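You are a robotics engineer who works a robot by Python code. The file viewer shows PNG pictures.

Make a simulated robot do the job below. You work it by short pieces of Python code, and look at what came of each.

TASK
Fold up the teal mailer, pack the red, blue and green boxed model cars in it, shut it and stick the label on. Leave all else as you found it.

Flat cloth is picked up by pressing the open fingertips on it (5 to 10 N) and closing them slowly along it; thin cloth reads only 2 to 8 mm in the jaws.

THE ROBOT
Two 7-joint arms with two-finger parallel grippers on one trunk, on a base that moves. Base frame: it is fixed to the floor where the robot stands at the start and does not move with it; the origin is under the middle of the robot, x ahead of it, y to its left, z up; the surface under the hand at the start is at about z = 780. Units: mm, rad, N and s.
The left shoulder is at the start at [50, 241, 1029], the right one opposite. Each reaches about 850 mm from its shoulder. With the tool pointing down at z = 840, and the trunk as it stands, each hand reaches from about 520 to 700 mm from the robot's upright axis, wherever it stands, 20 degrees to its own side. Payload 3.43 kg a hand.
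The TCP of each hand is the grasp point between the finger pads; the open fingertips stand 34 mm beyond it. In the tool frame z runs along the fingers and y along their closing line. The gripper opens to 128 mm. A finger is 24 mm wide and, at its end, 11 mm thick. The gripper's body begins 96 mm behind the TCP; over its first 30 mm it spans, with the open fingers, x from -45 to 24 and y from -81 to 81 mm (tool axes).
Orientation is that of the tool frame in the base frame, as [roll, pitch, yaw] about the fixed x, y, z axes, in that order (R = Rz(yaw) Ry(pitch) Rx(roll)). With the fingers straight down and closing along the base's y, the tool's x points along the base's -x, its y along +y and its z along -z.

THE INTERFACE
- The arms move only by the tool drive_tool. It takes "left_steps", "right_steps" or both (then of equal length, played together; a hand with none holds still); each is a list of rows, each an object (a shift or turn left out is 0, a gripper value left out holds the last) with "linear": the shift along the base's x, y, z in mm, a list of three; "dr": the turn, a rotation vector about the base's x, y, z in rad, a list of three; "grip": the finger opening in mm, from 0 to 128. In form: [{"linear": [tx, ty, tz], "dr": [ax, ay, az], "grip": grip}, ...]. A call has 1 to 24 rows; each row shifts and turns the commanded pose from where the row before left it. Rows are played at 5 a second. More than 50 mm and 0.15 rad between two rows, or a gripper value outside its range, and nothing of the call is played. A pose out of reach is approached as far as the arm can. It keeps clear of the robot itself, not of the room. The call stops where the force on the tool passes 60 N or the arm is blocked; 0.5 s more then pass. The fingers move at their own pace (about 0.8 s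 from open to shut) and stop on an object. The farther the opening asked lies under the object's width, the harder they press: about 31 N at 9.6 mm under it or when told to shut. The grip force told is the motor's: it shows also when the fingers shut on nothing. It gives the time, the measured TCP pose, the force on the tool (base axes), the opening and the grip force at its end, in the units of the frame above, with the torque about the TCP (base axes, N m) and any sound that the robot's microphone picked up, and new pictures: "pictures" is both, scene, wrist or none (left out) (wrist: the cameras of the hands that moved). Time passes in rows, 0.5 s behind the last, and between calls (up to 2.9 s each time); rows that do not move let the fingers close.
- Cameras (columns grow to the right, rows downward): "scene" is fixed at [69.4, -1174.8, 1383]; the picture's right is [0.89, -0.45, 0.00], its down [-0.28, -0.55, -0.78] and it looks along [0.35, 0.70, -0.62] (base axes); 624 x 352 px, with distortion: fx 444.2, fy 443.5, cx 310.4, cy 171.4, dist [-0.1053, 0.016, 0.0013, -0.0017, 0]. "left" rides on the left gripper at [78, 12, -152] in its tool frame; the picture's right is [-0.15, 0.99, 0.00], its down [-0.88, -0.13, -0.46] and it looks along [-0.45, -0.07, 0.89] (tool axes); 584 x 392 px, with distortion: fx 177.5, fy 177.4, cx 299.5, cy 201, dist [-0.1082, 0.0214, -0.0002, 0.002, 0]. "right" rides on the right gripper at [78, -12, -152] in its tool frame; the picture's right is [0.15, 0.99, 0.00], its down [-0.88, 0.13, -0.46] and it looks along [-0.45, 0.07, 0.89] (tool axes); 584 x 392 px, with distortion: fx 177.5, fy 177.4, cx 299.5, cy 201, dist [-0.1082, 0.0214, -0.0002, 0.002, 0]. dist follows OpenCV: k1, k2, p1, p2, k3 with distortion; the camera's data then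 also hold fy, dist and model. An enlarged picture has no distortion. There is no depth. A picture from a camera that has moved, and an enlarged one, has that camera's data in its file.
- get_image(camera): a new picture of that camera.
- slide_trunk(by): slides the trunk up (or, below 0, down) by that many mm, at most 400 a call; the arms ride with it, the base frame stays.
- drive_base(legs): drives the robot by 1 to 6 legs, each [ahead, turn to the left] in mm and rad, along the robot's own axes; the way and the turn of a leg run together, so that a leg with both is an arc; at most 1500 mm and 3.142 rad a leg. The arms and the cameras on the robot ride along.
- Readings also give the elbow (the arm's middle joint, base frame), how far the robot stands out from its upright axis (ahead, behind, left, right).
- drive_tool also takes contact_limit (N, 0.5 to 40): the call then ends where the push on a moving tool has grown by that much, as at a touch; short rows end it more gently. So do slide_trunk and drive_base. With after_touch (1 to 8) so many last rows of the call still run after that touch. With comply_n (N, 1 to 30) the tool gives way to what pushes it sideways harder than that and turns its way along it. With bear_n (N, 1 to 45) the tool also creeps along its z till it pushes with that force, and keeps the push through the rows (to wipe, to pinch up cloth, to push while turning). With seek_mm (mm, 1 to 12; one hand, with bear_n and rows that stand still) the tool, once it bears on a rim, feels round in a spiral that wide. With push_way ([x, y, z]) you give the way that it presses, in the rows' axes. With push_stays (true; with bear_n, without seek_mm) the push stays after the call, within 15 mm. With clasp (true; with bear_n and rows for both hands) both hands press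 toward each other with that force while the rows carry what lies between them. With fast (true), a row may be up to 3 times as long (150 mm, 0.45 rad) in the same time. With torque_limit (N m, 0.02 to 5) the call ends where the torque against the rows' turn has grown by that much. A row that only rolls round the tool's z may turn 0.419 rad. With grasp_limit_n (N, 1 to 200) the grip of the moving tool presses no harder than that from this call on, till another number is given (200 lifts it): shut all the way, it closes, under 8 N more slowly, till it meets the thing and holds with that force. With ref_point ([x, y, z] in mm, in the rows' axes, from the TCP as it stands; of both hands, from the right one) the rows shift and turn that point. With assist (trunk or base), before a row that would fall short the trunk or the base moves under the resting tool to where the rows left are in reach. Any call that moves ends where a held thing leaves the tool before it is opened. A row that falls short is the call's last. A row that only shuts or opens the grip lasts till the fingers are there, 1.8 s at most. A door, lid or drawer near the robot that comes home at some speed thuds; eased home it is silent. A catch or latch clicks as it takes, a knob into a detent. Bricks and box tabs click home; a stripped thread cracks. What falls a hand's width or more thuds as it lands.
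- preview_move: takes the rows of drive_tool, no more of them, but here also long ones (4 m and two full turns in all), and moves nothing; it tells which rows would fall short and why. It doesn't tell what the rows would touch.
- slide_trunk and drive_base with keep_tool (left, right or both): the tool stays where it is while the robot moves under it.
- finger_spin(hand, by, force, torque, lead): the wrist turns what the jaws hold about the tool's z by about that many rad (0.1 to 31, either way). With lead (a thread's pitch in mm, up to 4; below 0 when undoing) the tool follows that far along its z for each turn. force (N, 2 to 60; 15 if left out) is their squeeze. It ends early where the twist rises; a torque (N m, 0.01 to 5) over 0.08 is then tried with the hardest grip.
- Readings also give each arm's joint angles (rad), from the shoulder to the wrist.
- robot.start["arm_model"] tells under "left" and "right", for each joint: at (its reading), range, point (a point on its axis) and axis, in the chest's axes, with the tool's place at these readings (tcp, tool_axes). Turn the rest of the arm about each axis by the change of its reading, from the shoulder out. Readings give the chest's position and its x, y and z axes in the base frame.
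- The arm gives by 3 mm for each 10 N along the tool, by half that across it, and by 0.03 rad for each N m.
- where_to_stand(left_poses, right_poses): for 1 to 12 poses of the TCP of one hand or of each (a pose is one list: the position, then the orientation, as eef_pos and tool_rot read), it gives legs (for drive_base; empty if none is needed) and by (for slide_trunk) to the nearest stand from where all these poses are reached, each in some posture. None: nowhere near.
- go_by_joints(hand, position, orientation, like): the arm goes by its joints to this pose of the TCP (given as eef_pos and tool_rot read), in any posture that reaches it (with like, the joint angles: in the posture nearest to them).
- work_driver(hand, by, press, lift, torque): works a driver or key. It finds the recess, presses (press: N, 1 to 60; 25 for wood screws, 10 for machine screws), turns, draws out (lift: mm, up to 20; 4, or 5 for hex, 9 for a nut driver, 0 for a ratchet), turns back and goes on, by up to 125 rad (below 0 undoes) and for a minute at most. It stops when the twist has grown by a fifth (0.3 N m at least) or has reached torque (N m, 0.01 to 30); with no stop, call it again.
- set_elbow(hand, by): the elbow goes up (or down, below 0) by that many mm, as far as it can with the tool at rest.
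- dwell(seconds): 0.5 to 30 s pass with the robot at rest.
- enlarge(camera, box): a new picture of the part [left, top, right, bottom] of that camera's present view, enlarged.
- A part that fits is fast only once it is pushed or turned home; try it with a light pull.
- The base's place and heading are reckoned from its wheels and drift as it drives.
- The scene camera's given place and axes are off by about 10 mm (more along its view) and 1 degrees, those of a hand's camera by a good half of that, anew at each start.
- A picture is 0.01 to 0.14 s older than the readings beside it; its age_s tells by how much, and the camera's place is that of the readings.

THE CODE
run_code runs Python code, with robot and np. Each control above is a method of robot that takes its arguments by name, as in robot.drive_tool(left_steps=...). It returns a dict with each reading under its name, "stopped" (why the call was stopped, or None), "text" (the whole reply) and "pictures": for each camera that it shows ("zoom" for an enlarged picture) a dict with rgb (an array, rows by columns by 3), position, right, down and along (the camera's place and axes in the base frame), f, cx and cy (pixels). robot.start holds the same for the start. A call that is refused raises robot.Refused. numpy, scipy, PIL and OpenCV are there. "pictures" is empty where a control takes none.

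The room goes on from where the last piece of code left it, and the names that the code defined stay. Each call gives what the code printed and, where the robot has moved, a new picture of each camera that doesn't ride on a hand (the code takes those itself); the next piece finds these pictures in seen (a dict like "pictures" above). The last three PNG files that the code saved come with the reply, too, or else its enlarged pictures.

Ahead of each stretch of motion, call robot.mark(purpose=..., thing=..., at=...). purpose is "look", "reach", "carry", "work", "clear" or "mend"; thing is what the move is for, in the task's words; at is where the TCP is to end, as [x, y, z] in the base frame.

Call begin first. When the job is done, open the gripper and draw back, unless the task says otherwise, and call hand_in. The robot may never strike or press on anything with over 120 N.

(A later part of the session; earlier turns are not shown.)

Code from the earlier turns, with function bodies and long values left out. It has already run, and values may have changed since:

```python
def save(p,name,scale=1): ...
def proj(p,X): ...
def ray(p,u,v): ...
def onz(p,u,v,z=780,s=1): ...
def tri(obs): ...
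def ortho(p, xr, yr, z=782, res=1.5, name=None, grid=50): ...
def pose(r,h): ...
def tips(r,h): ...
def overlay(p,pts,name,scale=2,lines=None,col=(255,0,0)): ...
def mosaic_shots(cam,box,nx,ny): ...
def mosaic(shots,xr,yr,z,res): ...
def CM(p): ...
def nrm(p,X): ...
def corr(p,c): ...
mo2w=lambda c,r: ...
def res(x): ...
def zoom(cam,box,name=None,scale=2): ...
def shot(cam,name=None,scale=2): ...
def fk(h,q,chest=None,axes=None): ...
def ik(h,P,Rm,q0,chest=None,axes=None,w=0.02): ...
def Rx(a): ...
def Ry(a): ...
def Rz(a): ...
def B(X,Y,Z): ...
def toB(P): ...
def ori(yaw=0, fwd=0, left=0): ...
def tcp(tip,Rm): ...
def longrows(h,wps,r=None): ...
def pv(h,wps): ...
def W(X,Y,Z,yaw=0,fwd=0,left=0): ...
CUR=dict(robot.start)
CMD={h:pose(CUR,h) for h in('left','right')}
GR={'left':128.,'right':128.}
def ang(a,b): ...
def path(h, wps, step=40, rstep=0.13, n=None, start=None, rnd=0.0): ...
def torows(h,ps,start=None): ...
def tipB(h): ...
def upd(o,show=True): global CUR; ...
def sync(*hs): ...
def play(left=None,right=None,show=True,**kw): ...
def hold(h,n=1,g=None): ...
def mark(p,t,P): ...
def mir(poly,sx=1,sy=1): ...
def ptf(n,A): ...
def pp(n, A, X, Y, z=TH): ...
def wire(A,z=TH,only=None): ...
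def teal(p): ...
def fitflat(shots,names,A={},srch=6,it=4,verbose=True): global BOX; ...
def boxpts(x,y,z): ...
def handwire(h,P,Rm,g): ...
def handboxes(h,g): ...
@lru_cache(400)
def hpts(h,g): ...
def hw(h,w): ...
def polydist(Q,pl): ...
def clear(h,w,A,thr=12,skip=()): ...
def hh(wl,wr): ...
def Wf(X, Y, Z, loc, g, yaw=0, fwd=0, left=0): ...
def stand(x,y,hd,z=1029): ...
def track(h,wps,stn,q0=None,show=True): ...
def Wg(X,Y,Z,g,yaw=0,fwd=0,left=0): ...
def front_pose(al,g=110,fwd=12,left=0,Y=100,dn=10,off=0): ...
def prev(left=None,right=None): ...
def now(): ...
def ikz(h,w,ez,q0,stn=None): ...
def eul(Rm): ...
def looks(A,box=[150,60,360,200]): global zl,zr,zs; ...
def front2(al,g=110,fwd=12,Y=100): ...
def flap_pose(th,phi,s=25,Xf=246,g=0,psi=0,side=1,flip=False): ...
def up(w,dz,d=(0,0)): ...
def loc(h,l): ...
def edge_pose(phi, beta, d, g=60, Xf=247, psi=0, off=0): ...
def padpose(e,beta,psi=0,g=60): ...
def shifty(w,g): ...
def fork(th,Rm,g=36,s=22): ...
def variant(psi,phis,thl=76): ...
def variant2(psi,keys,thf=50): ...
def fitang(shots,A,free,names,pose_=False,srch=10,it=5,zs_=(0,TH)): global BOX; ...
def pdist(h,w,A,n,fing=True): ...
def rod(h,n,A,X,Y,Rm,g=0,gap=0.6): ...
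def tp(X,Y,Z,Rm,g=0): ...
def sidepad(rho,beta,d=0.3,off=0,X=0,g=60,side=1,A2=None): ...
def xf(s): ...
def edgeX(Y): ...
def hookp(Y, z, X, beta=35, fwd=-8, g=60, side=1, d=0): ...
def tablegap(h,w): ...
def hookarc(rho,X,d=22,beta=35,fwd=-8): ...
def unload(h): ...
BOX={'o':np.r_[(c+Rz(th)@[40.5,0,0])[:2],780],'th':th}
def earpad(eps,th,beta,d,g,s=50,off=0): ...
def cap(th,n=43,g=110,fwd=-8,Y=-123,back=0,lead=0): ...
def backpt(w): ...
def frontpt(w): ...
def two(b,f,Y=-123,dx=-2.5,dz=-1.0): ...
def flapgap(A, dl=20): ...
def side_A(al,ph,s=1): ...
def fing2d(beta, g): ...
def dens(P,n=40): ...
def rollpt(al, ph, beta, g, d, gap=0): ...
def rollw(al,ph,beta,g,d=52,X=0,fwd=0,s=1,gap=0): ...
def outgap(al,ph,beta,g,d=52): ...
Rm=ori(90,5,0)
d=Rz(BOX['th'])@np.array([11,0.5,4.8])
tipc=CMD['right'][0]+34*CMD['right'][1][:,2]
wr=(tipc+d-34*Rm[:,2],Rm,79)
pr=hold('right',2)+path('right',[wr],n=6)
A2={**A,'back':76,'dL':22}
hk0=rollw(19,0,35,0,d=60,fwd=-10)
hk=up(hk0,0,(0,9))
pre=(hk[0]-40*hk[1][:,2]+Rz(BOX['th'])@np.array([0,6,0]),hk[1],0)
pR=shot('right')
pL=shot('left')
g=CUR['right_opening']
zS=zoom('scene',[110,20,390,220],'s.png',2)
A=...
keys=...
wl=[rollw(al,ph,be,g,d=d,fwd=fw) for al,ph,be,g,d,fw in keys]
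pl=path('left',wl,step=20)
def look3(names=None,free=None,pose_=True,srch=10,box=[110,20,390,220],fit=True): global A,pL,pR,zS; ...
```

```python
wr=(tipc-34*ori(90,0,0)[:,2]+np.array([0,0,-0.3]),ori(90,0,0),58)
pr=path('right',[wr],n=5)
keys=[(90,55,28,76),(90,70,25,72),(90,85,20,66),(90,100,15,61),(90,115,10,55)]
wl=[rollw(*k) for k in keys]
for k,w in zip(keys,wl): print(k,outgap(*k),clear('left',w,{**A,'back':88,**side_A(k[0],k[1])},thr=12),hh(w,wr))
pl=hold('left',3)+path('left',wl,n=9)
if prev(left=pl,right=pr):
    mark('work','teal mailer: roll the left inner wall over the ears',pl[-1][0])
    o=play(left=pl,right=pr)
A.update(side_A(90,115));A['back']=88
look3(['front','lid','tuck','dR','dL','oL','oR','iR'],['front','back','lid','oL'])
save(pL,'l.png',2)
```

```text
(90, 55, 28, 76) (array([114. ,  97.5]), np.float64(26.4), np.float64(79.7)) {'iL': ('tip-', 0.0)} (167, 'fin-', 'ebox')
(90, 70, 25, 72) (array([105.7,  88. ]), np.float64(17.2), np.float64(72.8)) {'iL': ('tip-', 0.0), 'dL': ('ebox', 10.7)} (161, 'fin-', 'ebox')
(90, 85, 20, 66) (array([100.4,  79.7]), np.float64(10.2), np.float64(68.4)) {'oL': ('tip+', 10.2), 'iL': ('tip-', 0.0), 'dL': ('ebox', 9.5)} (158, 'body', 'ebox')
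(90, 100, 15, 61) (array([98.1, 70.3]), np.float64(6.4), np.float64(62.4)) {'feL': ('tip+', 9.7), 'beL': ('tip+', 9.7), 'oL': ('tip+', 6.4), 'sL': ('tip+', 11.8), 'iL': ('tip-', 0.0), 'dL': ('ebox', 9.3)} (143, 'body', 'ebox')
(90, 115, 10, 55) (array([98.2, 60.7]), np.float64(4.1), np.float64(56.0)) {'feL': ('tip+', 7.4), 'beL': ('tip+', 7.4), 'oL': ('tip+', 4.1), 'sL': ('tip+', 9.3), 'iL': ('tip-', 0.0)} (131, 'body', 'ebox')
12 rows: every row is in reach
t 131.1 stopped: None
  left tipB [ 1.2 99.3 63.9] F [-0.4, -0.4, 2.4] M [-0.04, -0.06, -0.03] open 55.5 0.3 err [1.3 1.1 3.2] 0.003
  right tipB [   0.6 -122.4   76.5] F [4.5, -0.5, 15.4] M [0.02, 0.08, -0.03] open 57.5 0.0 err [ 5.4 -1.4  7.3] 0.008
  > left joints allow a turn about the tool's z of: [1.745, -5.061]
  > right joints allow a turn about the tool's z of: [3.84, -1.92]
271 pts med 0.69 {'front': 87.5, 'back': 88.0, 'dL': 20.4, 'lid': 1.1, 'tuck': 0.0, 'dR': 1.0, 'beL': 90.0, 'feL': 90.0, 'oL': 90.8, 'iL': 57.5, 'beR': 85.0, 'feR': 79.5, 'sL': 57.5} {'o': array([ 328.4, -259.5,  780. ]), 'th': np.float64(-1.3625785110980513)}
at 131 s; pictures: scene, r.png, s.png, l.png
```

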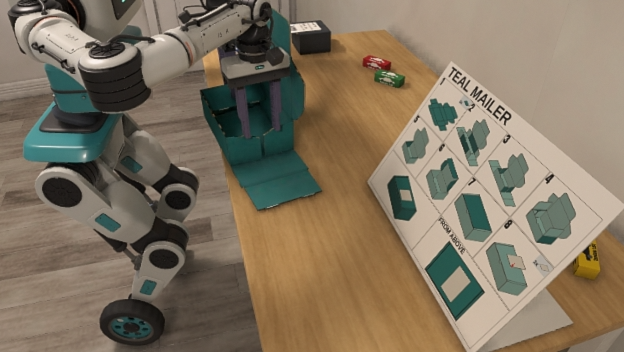

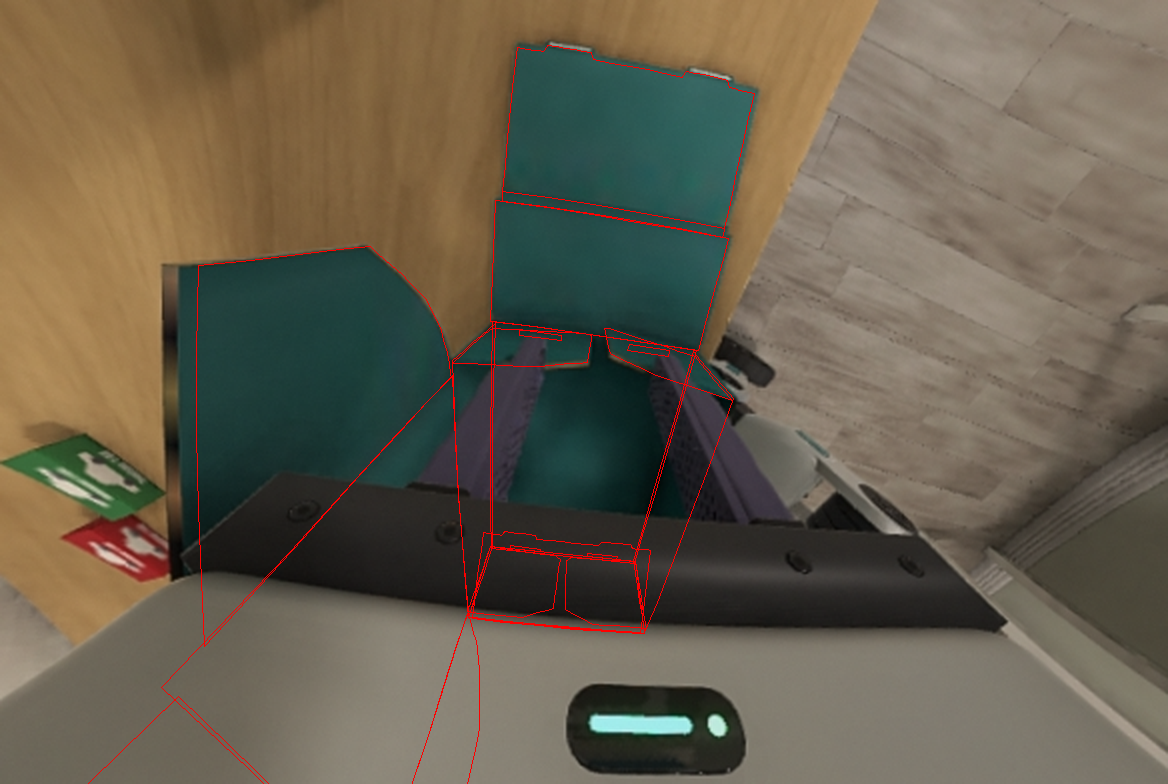

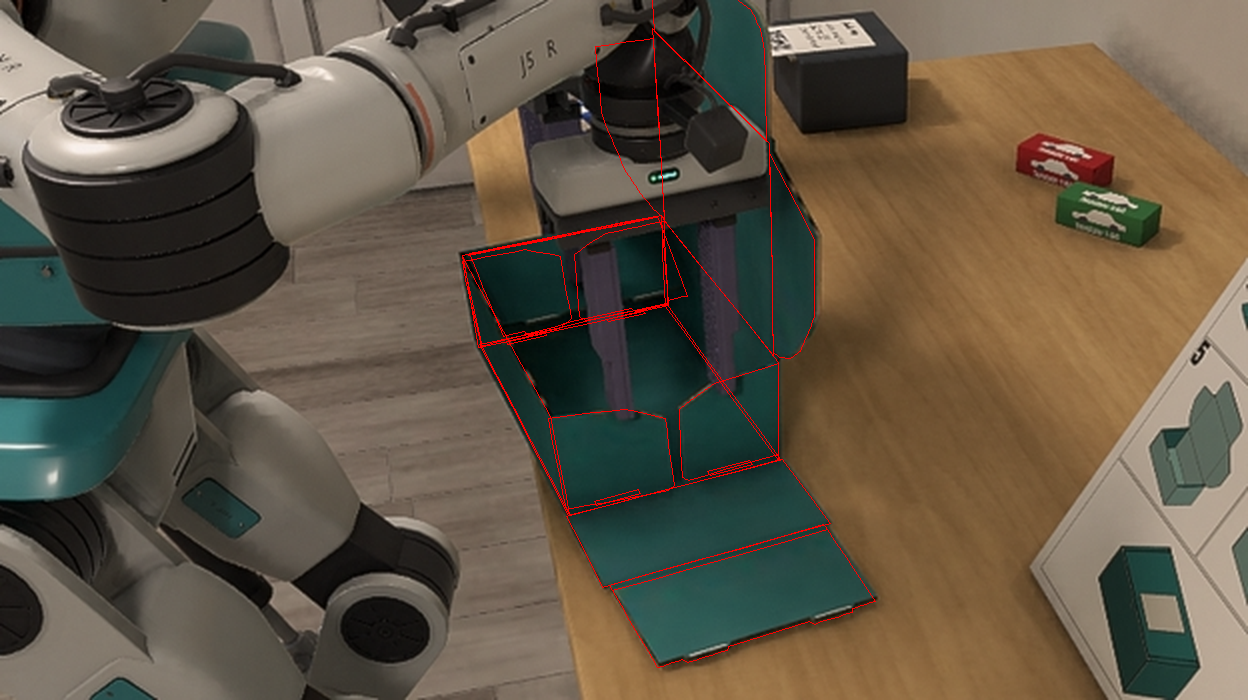

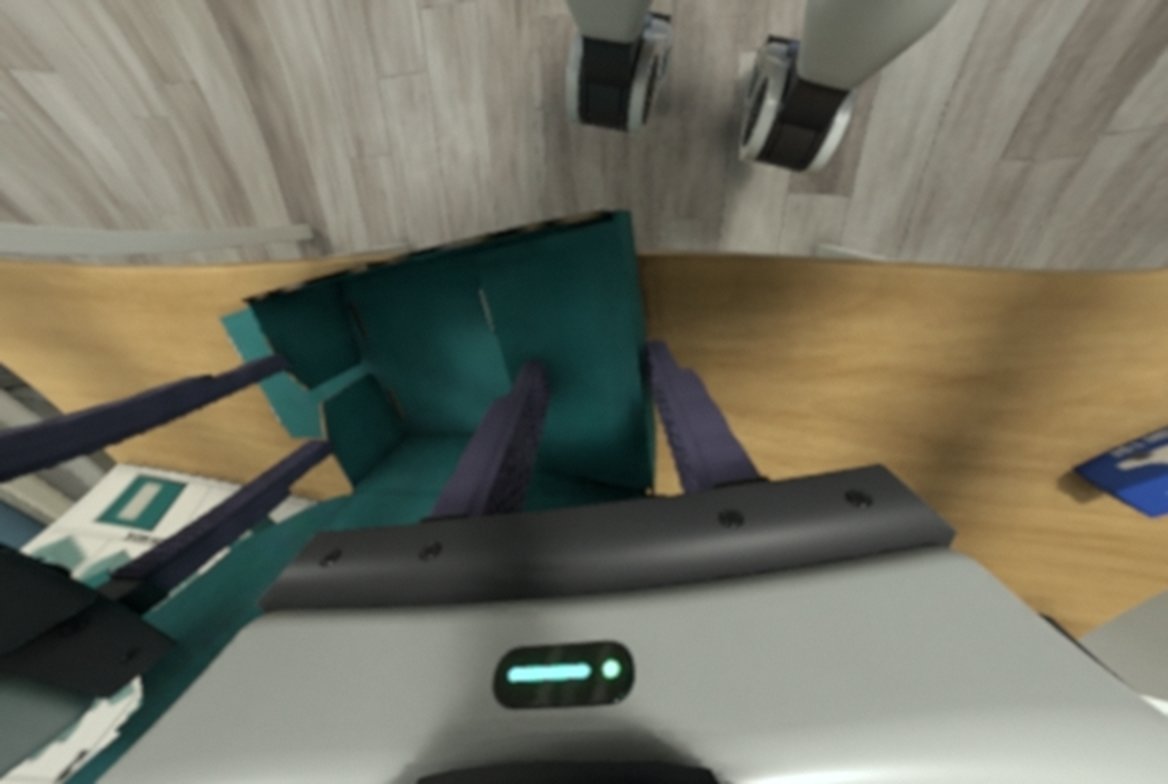

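```python
keys=[(90,130,5,47),(90,145,2,37),(90,160,0,25),(90,171,0,16)]
wl=[rollw(*k,d=55) for k in keys]
wf=Wg(0,116.0,24,0)
for k,w in zip(keys,wl): print(k,outgap(*k,d=55),clear('left',w,{**A,**side_A(k[0],k[1])},thr=12))
pl=path('left',wl,n=7)+[(wf[0],wf[1],8)]+[wf]*4
if prev(left=pl):
    mark('work','teal mailer: press the left inner wall against the ears',pl[-1][0])
    o=play(left=pl)
print(o['text'])
A.update(side_A(90,180))
look3(fit=False)
zoom('left',[220,90,400,270],'l.png',2)
```

```text
(90, 130, 5, 47) (array([97.7, 49.8]), np.float64(-0.1), np.float64(47.8)) {'feL': ('tip+', 3.2), 'beL': ('tip+', 3.2), 'oL': ('tip+', 0.0), 'sL': ('tip+', 4.1), 'iL': ('tip-', 0.0)}
(90, 145, 2, 37) (array([101.6,  40.5]), np.float64(-1.1), np.float64(39.8)) {'feL': ('tip+', 2.2), 'beL': ('tip+', 2.2), 'oL': ('tip+', 0.0), 'sL': ('tip+', 1.9), 'iL': ('tip-', 0.0)}
(90, 160, 0, 25) (array([106.9,  32.7]), np.float64(-1.8), np.float64(32.7)) {'feL': ('tip+', 1.5), 'beL': ('tip+', 1.5), 'oL': ('tip+', 0.0), 'sL': ('fin+', 0.0), 'iL': ('tip-', 0.0)}
(90, 171, 0, 16) (array([112. ,  28.3]), np.float64(-1.2), np.float64(28.3)) {'feL': ('tip+', 2.1), 'beL': ('tip+', 2.1), 'oL': ('tip+', 0.0), 'sL': ('fin+', 0.2), 'iL': ('tip-', 0.0)}
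12 rows: every row is in reach
t 133.6 stopped: None
  left tipB [  0.1 109.8  38.6] F [1.0, -6.9, 28.3] M [-0.51, 0.06, 0.02] open 18.9 30.7 err [ 0.1 -5.3 14.6] 0.028
  right tipB [  -1.7 -124.9   75.5] F [3.5, -1.4, 14.5] M [0.01, 0.08, -0.03] open 57.7 0.1 err [ 3.5 -1.8  6.3] 0.011
  > left_mean force: [0.22, -6.08, 29.12]
  > right_mean force: [3.74, -0.97, 15.37]
  > left joints allow a turn about the tool's z of: [1.745, -4.538]
time: 133.6
left_eef_pos: [331.2, -148.8, 852.6]
left_tool_rot: [-3.114, -0.002, 3.116]
left_ft_force: [1.0, -6.9, 28.3]
left_mean force: [0.22, -6.08, 29.12]
left_moment: [-0.51, 0.06, 0.02]
left_opening: 18.9
left_grasp_force: 30.7
left_joint angles: [1.806, 0.18, -1.895, 1.843, -1.419, 1.218, -1.182]
left_elbow: [430.1, 126.3, 1181.4]
right_eef_pos: [323.4, -384.1, 889.5]
right_tool_rot: [-3.133, -0.007, -1.591]
right_ft_force: [3.5, -1.4, 14.5]
right_mean force: [3.74, -0.97, 15.37]
right_moment: [0.01, 0.08, -0.03]
right_opening: 57.7
right_grasp_force: 0.1
right_joint angles: [1.539, 0.895, -1.503, 1.869, 1.557, -1.618, -0.962]
right_elbow: [64.5, -535.9, 1111.6]
left joints allow a turn about the tool's z of: [1.745, -4.538]
trunk travel left (down, up): [-285.0, 116.0]
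robot x, y, heading: [1.1, -2.1, -0.378]
stands out: [513.0, 280.0, 336.0, 534.0]
chest position: [-1.6, 0.9, 1116.3]
chest axes: [[0.9271, -0.3748, 0.0023], [0.3748, 0.9271, -0.0002], [-0.002, 0.0011, 1.0]]
at 134 s; pictures: scene, r.png, s.png, l.png
```

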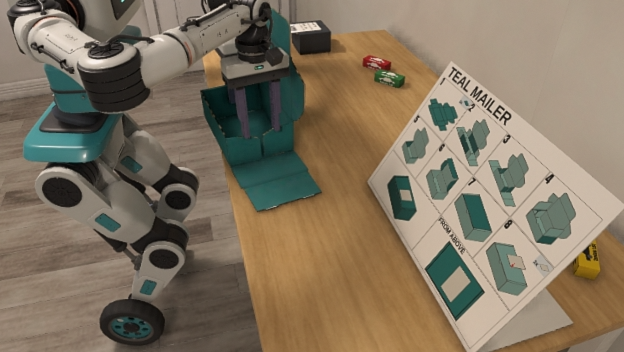

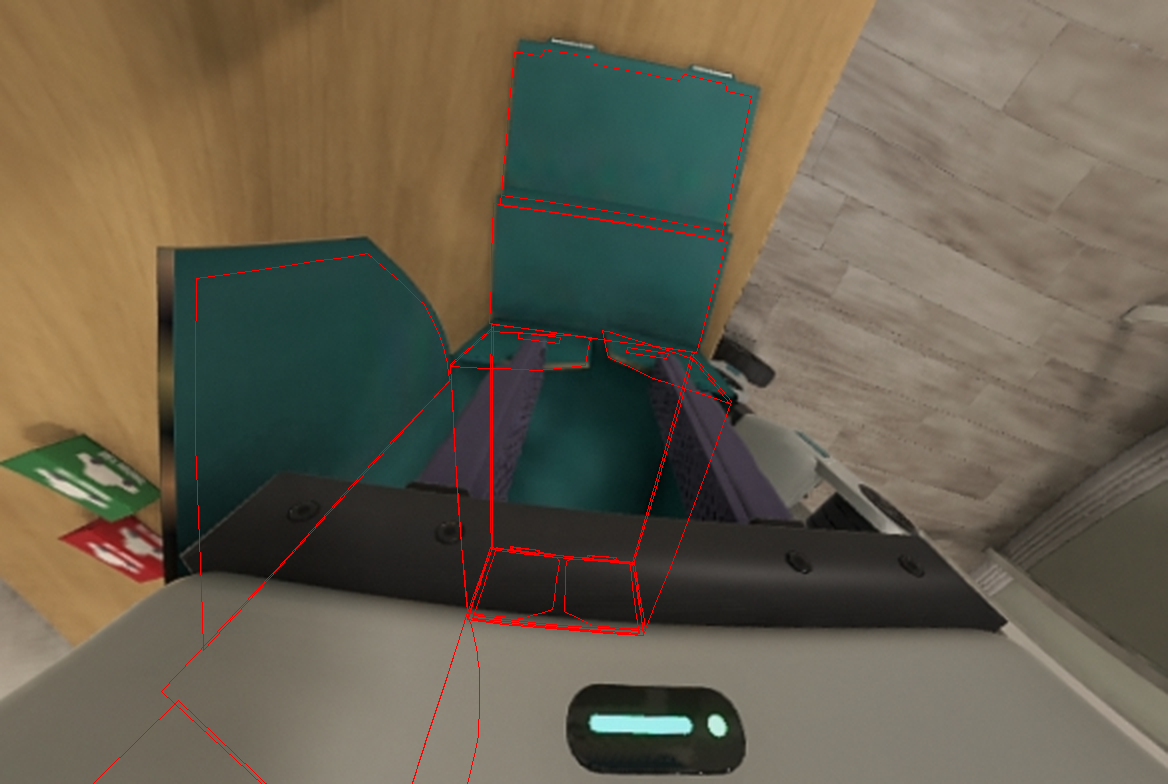

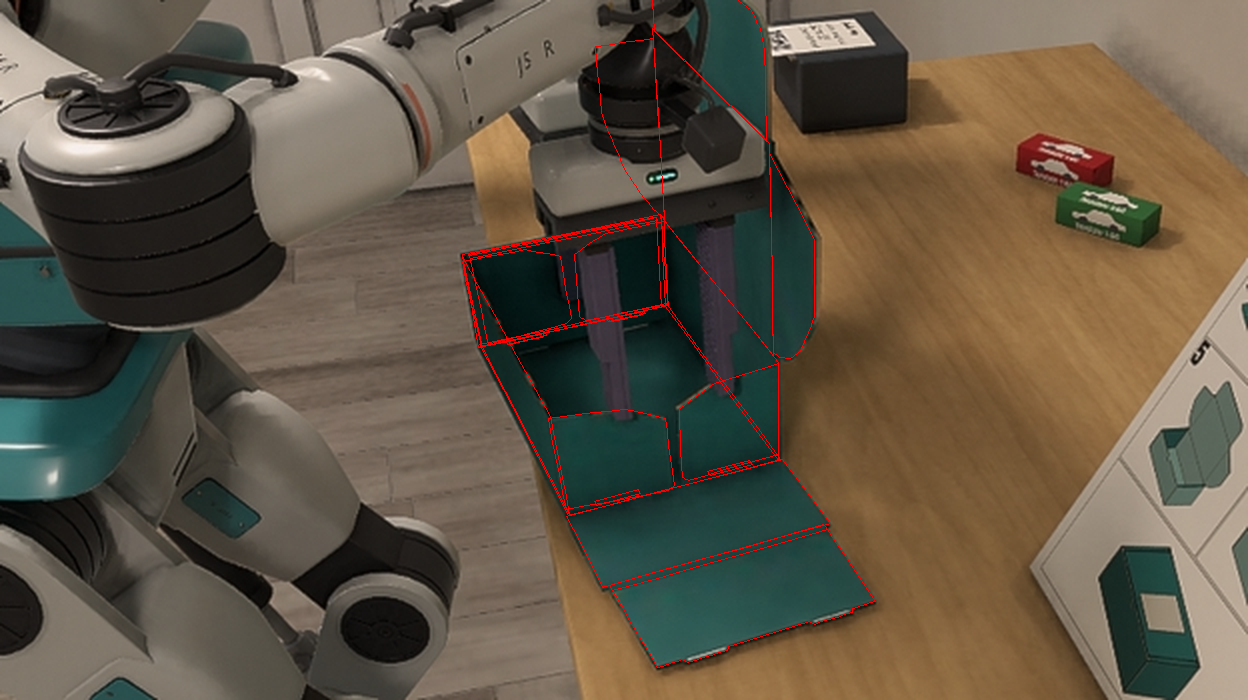

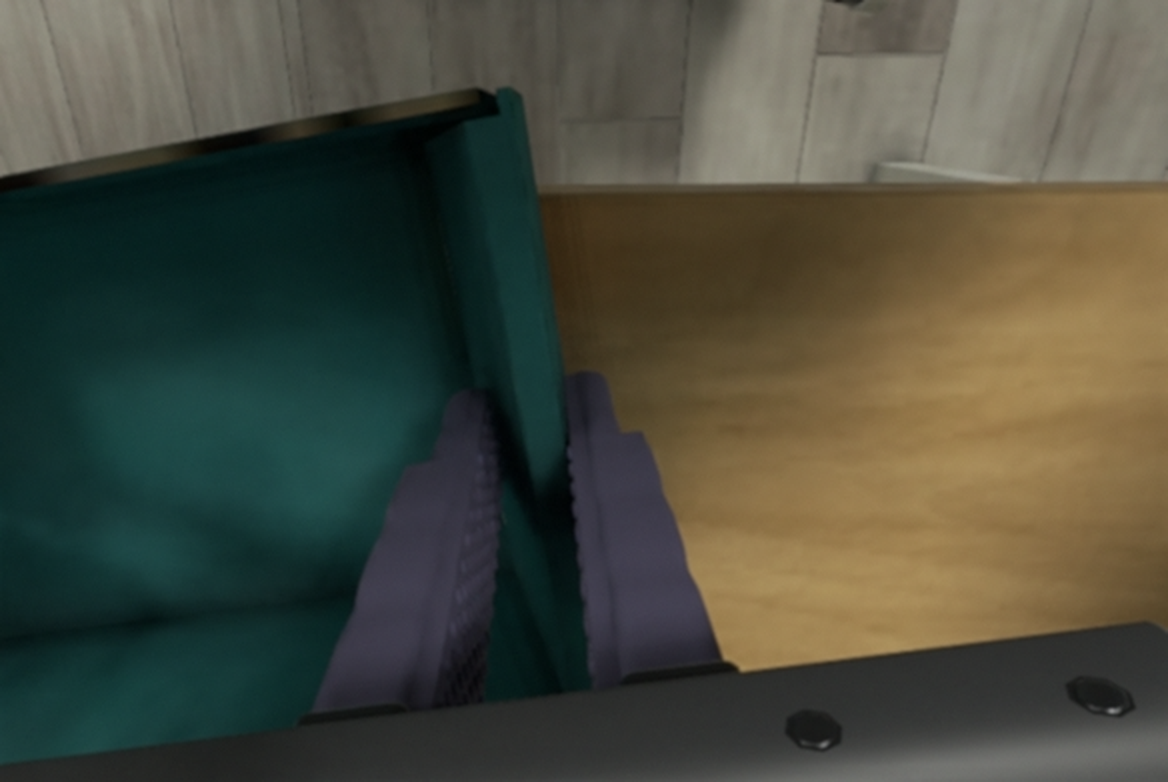

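```python
t=tipB('left')
w1=Wg(t[0],t[1]+2.5,t[2]-1.5,0)
w2=Wg(t[0],t[1]+3.5,t[2]-0.5,0,0,0,-5)
mark('work','teal mailer: slide the left tabs to their slots',w2[0])
o=play(left=path('left',[w1],n=3)+path('left',[w2],start=w1,n=2)+[w2]*2)
print([l for l in o['text'].split('\n') if 'sound' in l or 'click' in l])
z=zoom('left',[220,90,400,270],'l.png',2)
```

```text
t 135.8 stopped: None
  left tipB [ -0.  112.2  40.6] F [2.2, -1.8, 3.7] M [-0.24, -0.03, -0.03] open 13.1 31.2 err [-0.2 -1.   2.5] 0.002
  right tipB [  -1.7 -124.8   75.4] F [1.5, -1.2, 14.9] M [0.02, -0.01, 0.02] open 57.6 0.1 err [ 3.6 -1.7  6.2] 0.009
  > left_mean force: [0.69, -0.77, 1.26]
  > right_mean force: [1.7, -0.63, 15.26]
  > left joints allow a turn about the tool's z of: [1.745, -4.712]
[]
at 136 s; pictures: scene, l.png
```

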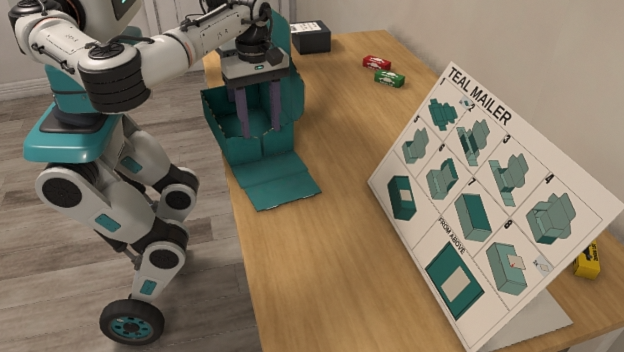

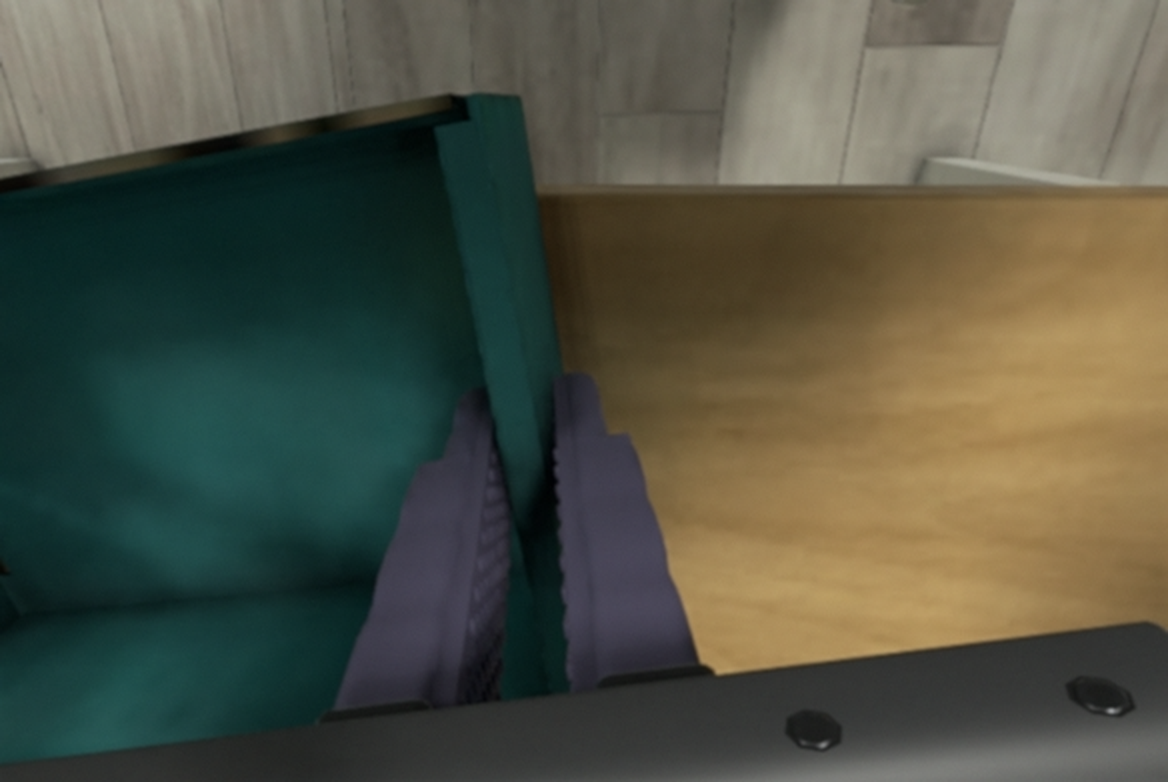

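```python
t=tipB('left')
w1=Wg(0.5,t[1]+2.5,t[2]-2.5,0,0,0,1)
mark('work','teal mailer: press the left tabs into their slots',w1[0])
o=play(left=path('left',[w1],n=3)+[w1]*2)
print([l for l in o['text'].split('\n') if 'sound' in l or 'click' in l])
z=zoom('left',[220,90,400,270],'l.png',2)
z=zoom('scene',[200,60,300,130],'s.png',2)
```

```text
t 136.9 stopped: None
  left tipB [ -0.4 113.6  42.7] F [0.9, -2.0, 3.8] M [-0.49, 0.02, 0.01] open 10.7 25.1 err [-0.9 -0.4  4.6] 0.02
  right tipB [  -1.7 -124.7   75.4] F [1.7, -0.2, 15.3] M [0.04, 0.03, 0.07] open 57.6 0.1 err [ 3.6 -1.6  6.2] 0.009
  > left_mean force: [0.91, -2.19, 4.02]
  > right_mean force: [1.41, -0.31, 15.64]
  > left joints allow a turn about the tool's z of: [1.745, -4.538]
[]
at 137 s; pictures: scene, l.png, s.png
```

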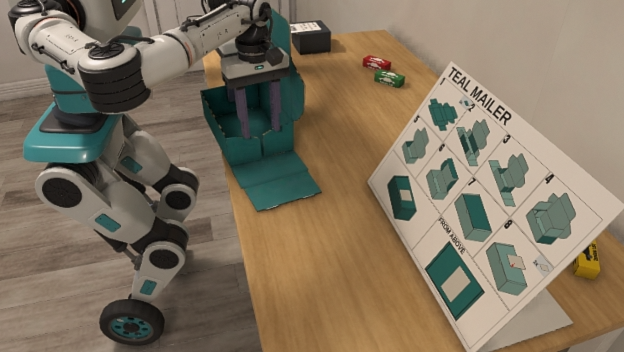

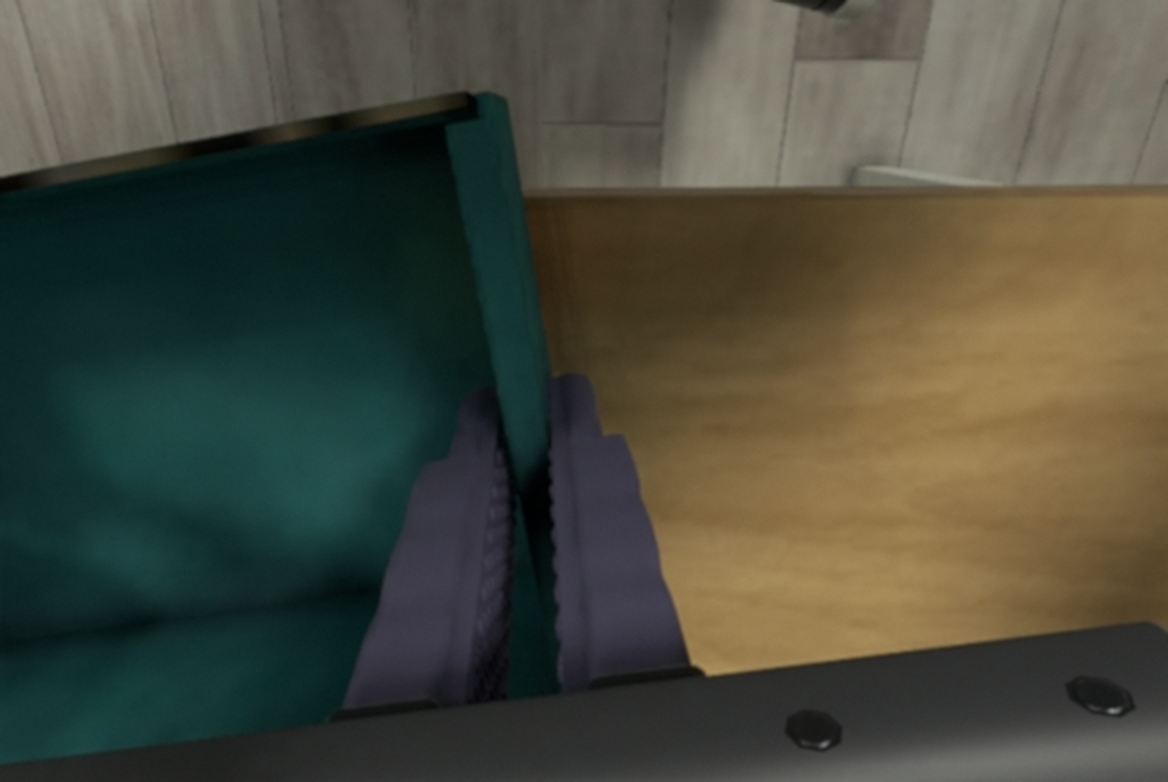

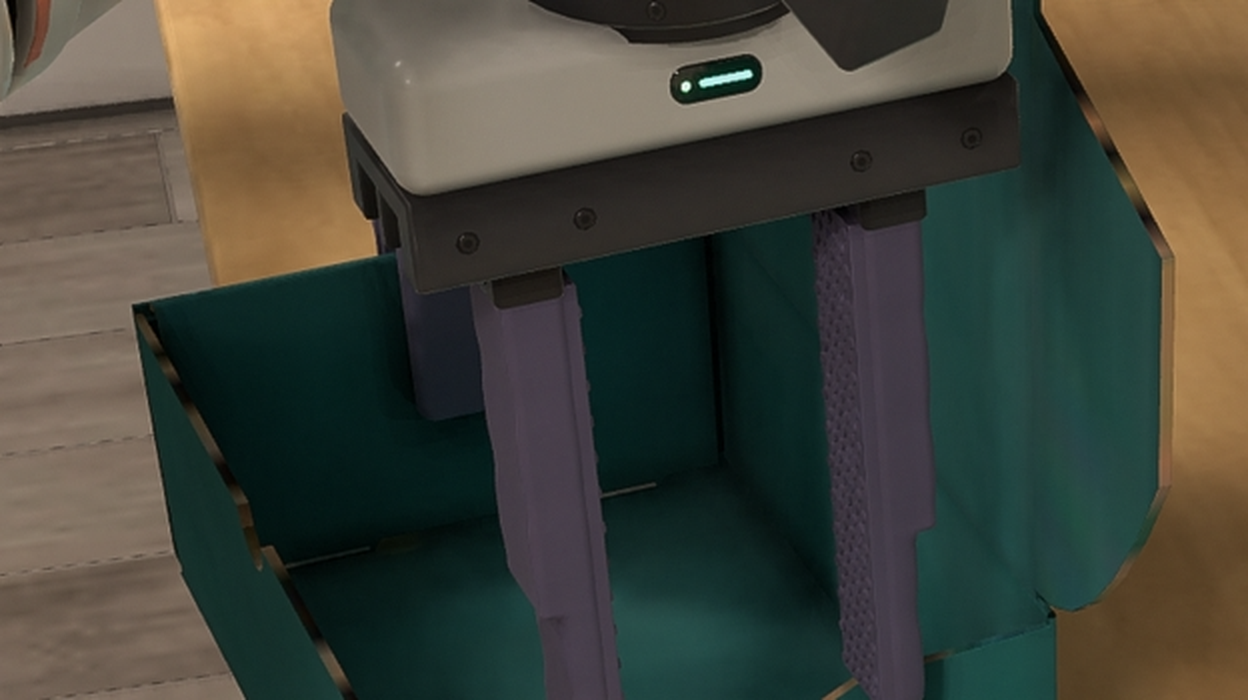

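```python
w0=Wg(0.5,112.5,42,21);w1=Wg(0.5,112.5,9,21);w2=Wg(0.5,114.5,9,0)
mark('work','teal mailer: press the foot of the left inner wall out',w2[0])
o=play(left=[w0,w0]+path('left',[w1],start=w0,n=3)+[w2]*4)
print([l for l in o['text'].split('\n') if 'sound' in l or 'click' in l])
z=zoom('left',[220,90,400,270],'l.png',2)
z=zoom('scene',[200,60,300,130],'s.png',2)
```

```text
t 138.7 stopped: stopped in row 7 (right hand): the force on the tool passed its limit at 74 N (the readings are from after the stop); the commanded pose is now the measured one
  left tipB [  0.4 113.1  13.2] F [0.6, 0.8, 0.3] M [0.05, 0.02, 0.19] open 8.3 31.0 err [-0.1 -1.3  4.2] 0.003
  right tipB [  -0.9 -125.3   78.2] F [-0.5, -0.2, 2.5] M [0.0, -0.1, 0.02] open 61.1 0.0 err [ 4.3 -2.3  9. ] 0.011
  > left joints allow a turn about the tool's z of: [1.745, -4.538]
  > stops so far: 1, the hardest at 74 N
  > stopped in row 7 (right hand): the force on the tool passed its limit at 74 N (the readings are from after the stop); the commanded pose is now the measured one
[]
at 139 s; hardest force stop 74 N; pictures: scene, l.png, s.png
```

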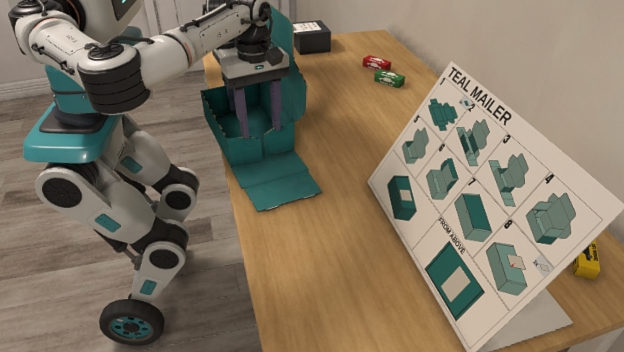

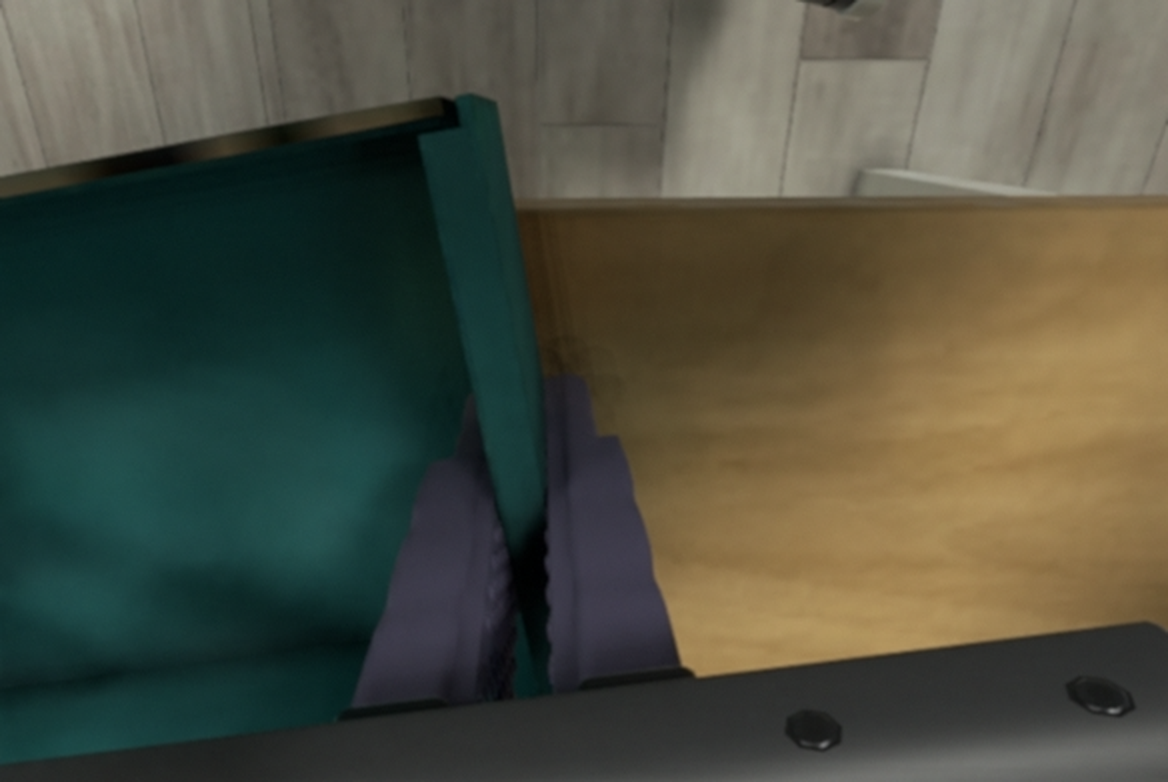

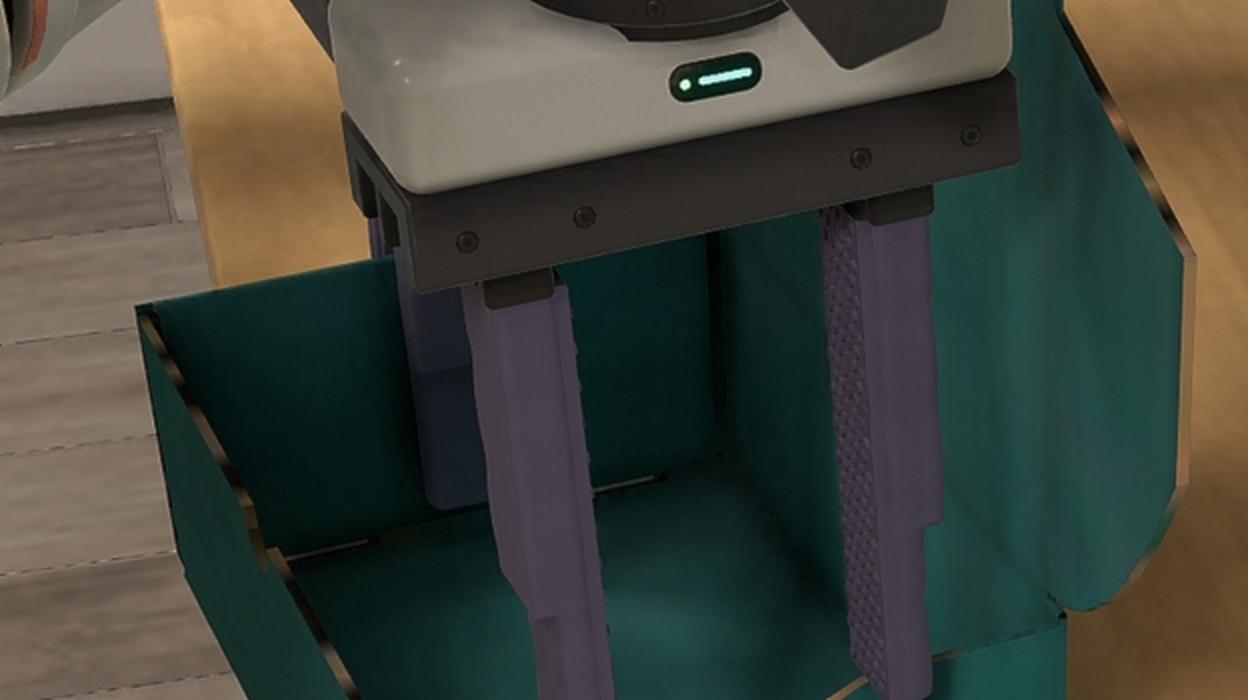

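```python
sync();GR['right']=61;GR['left']=0
pR=shot('right');pL=shot('left');zS=zoom('scene',[110,20,390,220])
A=fitang([pR,pL,zS],A,['front','back','lid'],['front','lid','tuck','dR','oR','iR'],srch=8,pose_=True)
z1=zoom('scene',[215,92,275,126],'s.png',2)
overlay(z1,None,'s2.png',2,lines=wire(A,only=['base','iL']))
z2=zoom('left',[270,100,330,160],'l.png',2)
print(tipB('left'),tipB('right'))
```

```text
239 pts med 0.31 {'front': 88.3, 'back': 87.4, 'dL': 20.4, 'lid': 0.1, 'tuck': 0.0, 'dR': 1.0, 'beL': 90.0, 'feL': 90.0, 'oL': 90.0, 'iL': 90.0, 'beR': 85.0, 'feR': 79.5, 'sL': 90.0} {'o': array([ 328.7, -259.9,  780. ]), 'th': np.float64(-1.4036539063596603)}
[ -0.  113.5  13.2] [  -1.2 -124.9   78.2]
at 139 s; pictures: s.png, s2.png, l.png
```

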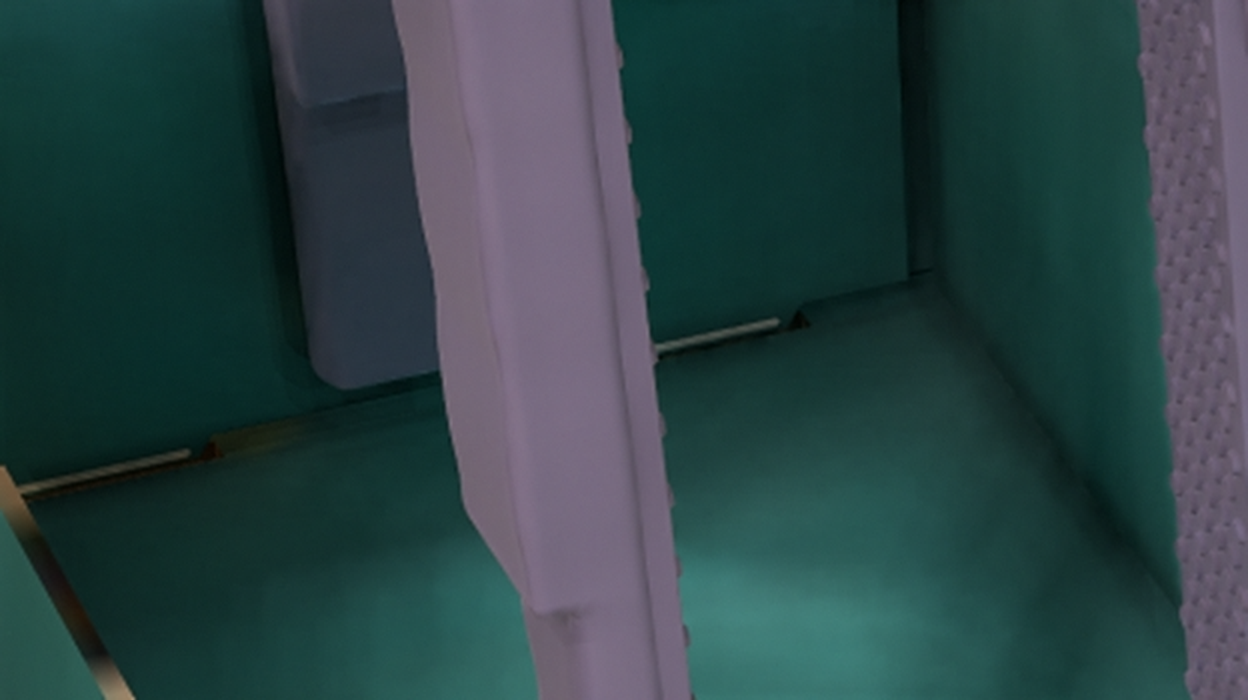

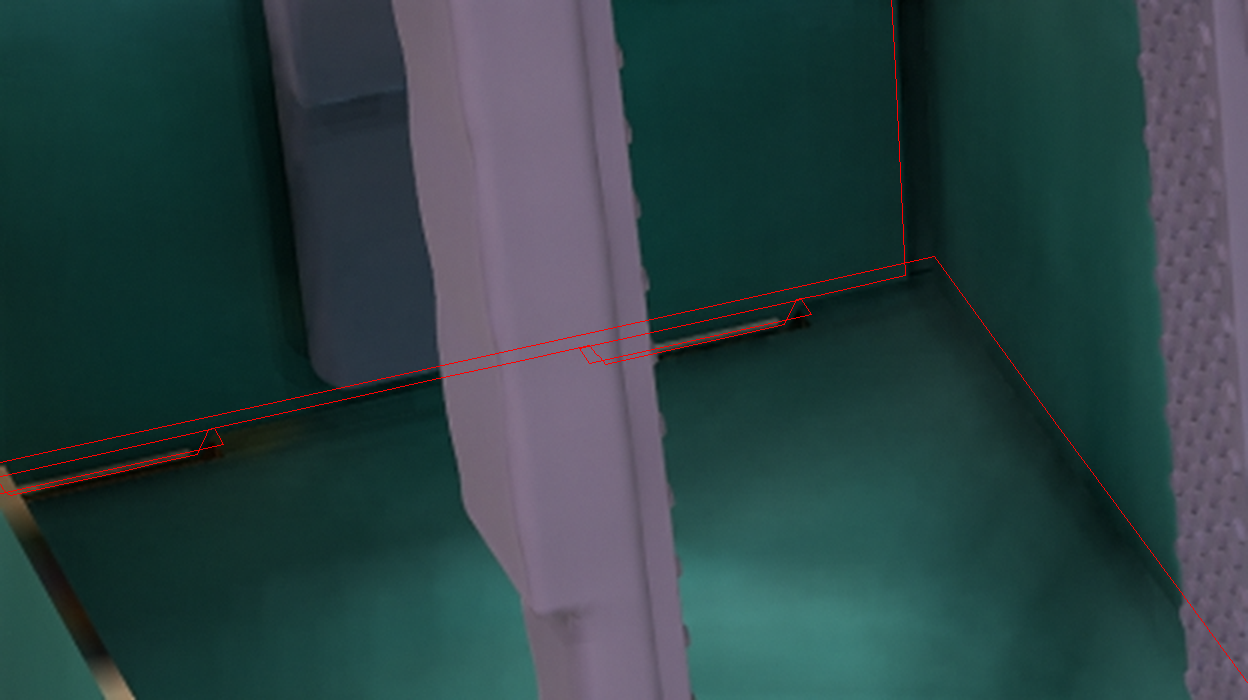

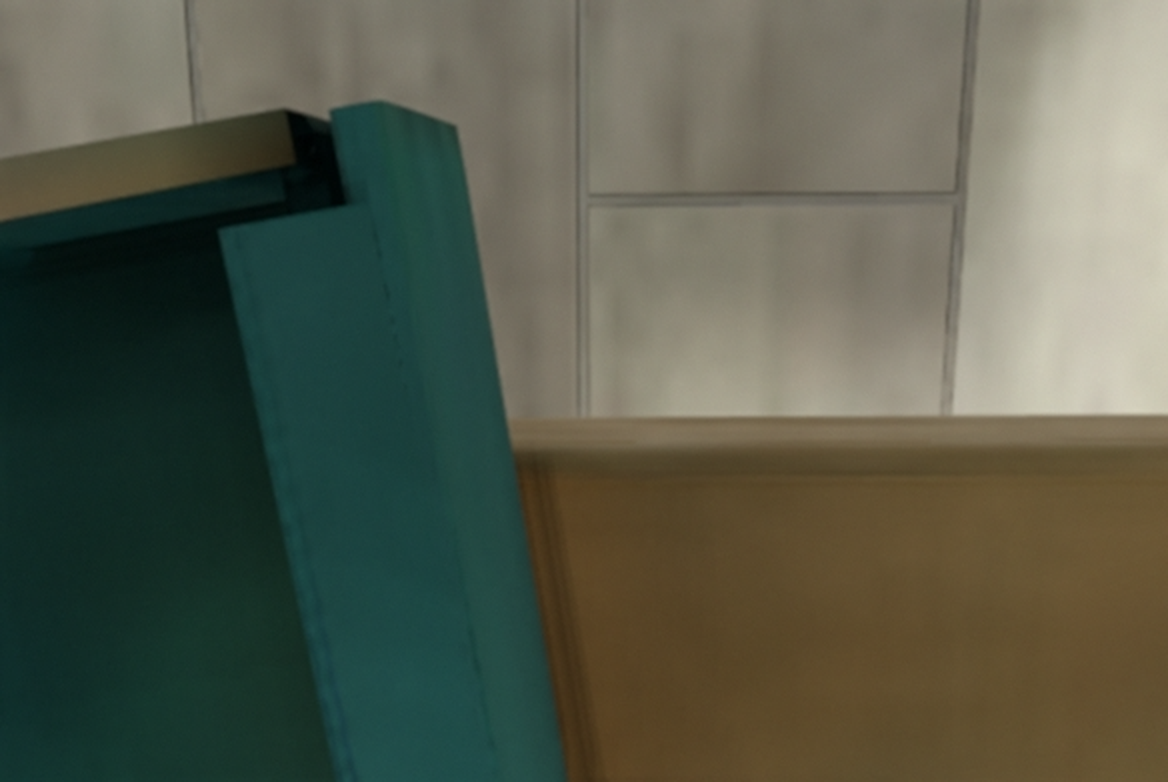

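```python
mark('work','teal mailer: press the left wall down till the tabs click',CMD['left'][0]-[0,0,6])
o=play(left=hold('left',8),bear_n=36,grasp_limit_n=18)
print([l for l in o['text'].split('\n') if 'sound' in l or 'click' in l])
z1=zoom('scene',[215,92,275,126],'s.png',2)
z2=zoom('left',[270,100,330,160],'l.png',2)
```

```text
t 140.7 stopped: None
  left tipB [ -0.  113.1   2.9] F [0.5, 3.5, 36.3] M [0.38, 0.04, 0.02] open 9.3 18.5 err [ -0.2  -0.2 -10.3] 0.008
  right tipB [  -1.9 -125.2   77.1] F [0.1, -0.5, 0.6] M [0.0, -0.07, -0.03] open 57.2 0.8 err [-1.  -0.2 -1.1] 0.008
  > left_mean force: [0.13, 3.38, 24.1]
  > right_mean force: [0.24, -0.2, 1.68]
  > left joints allow a turn about the tool's z of: [1.745, -4.189]
  > heard: click, click
  > stops so far: 1, the hardest at 74 N
['heard: click, click']
at 141 s; pictures: scene, s.png, l.png
```

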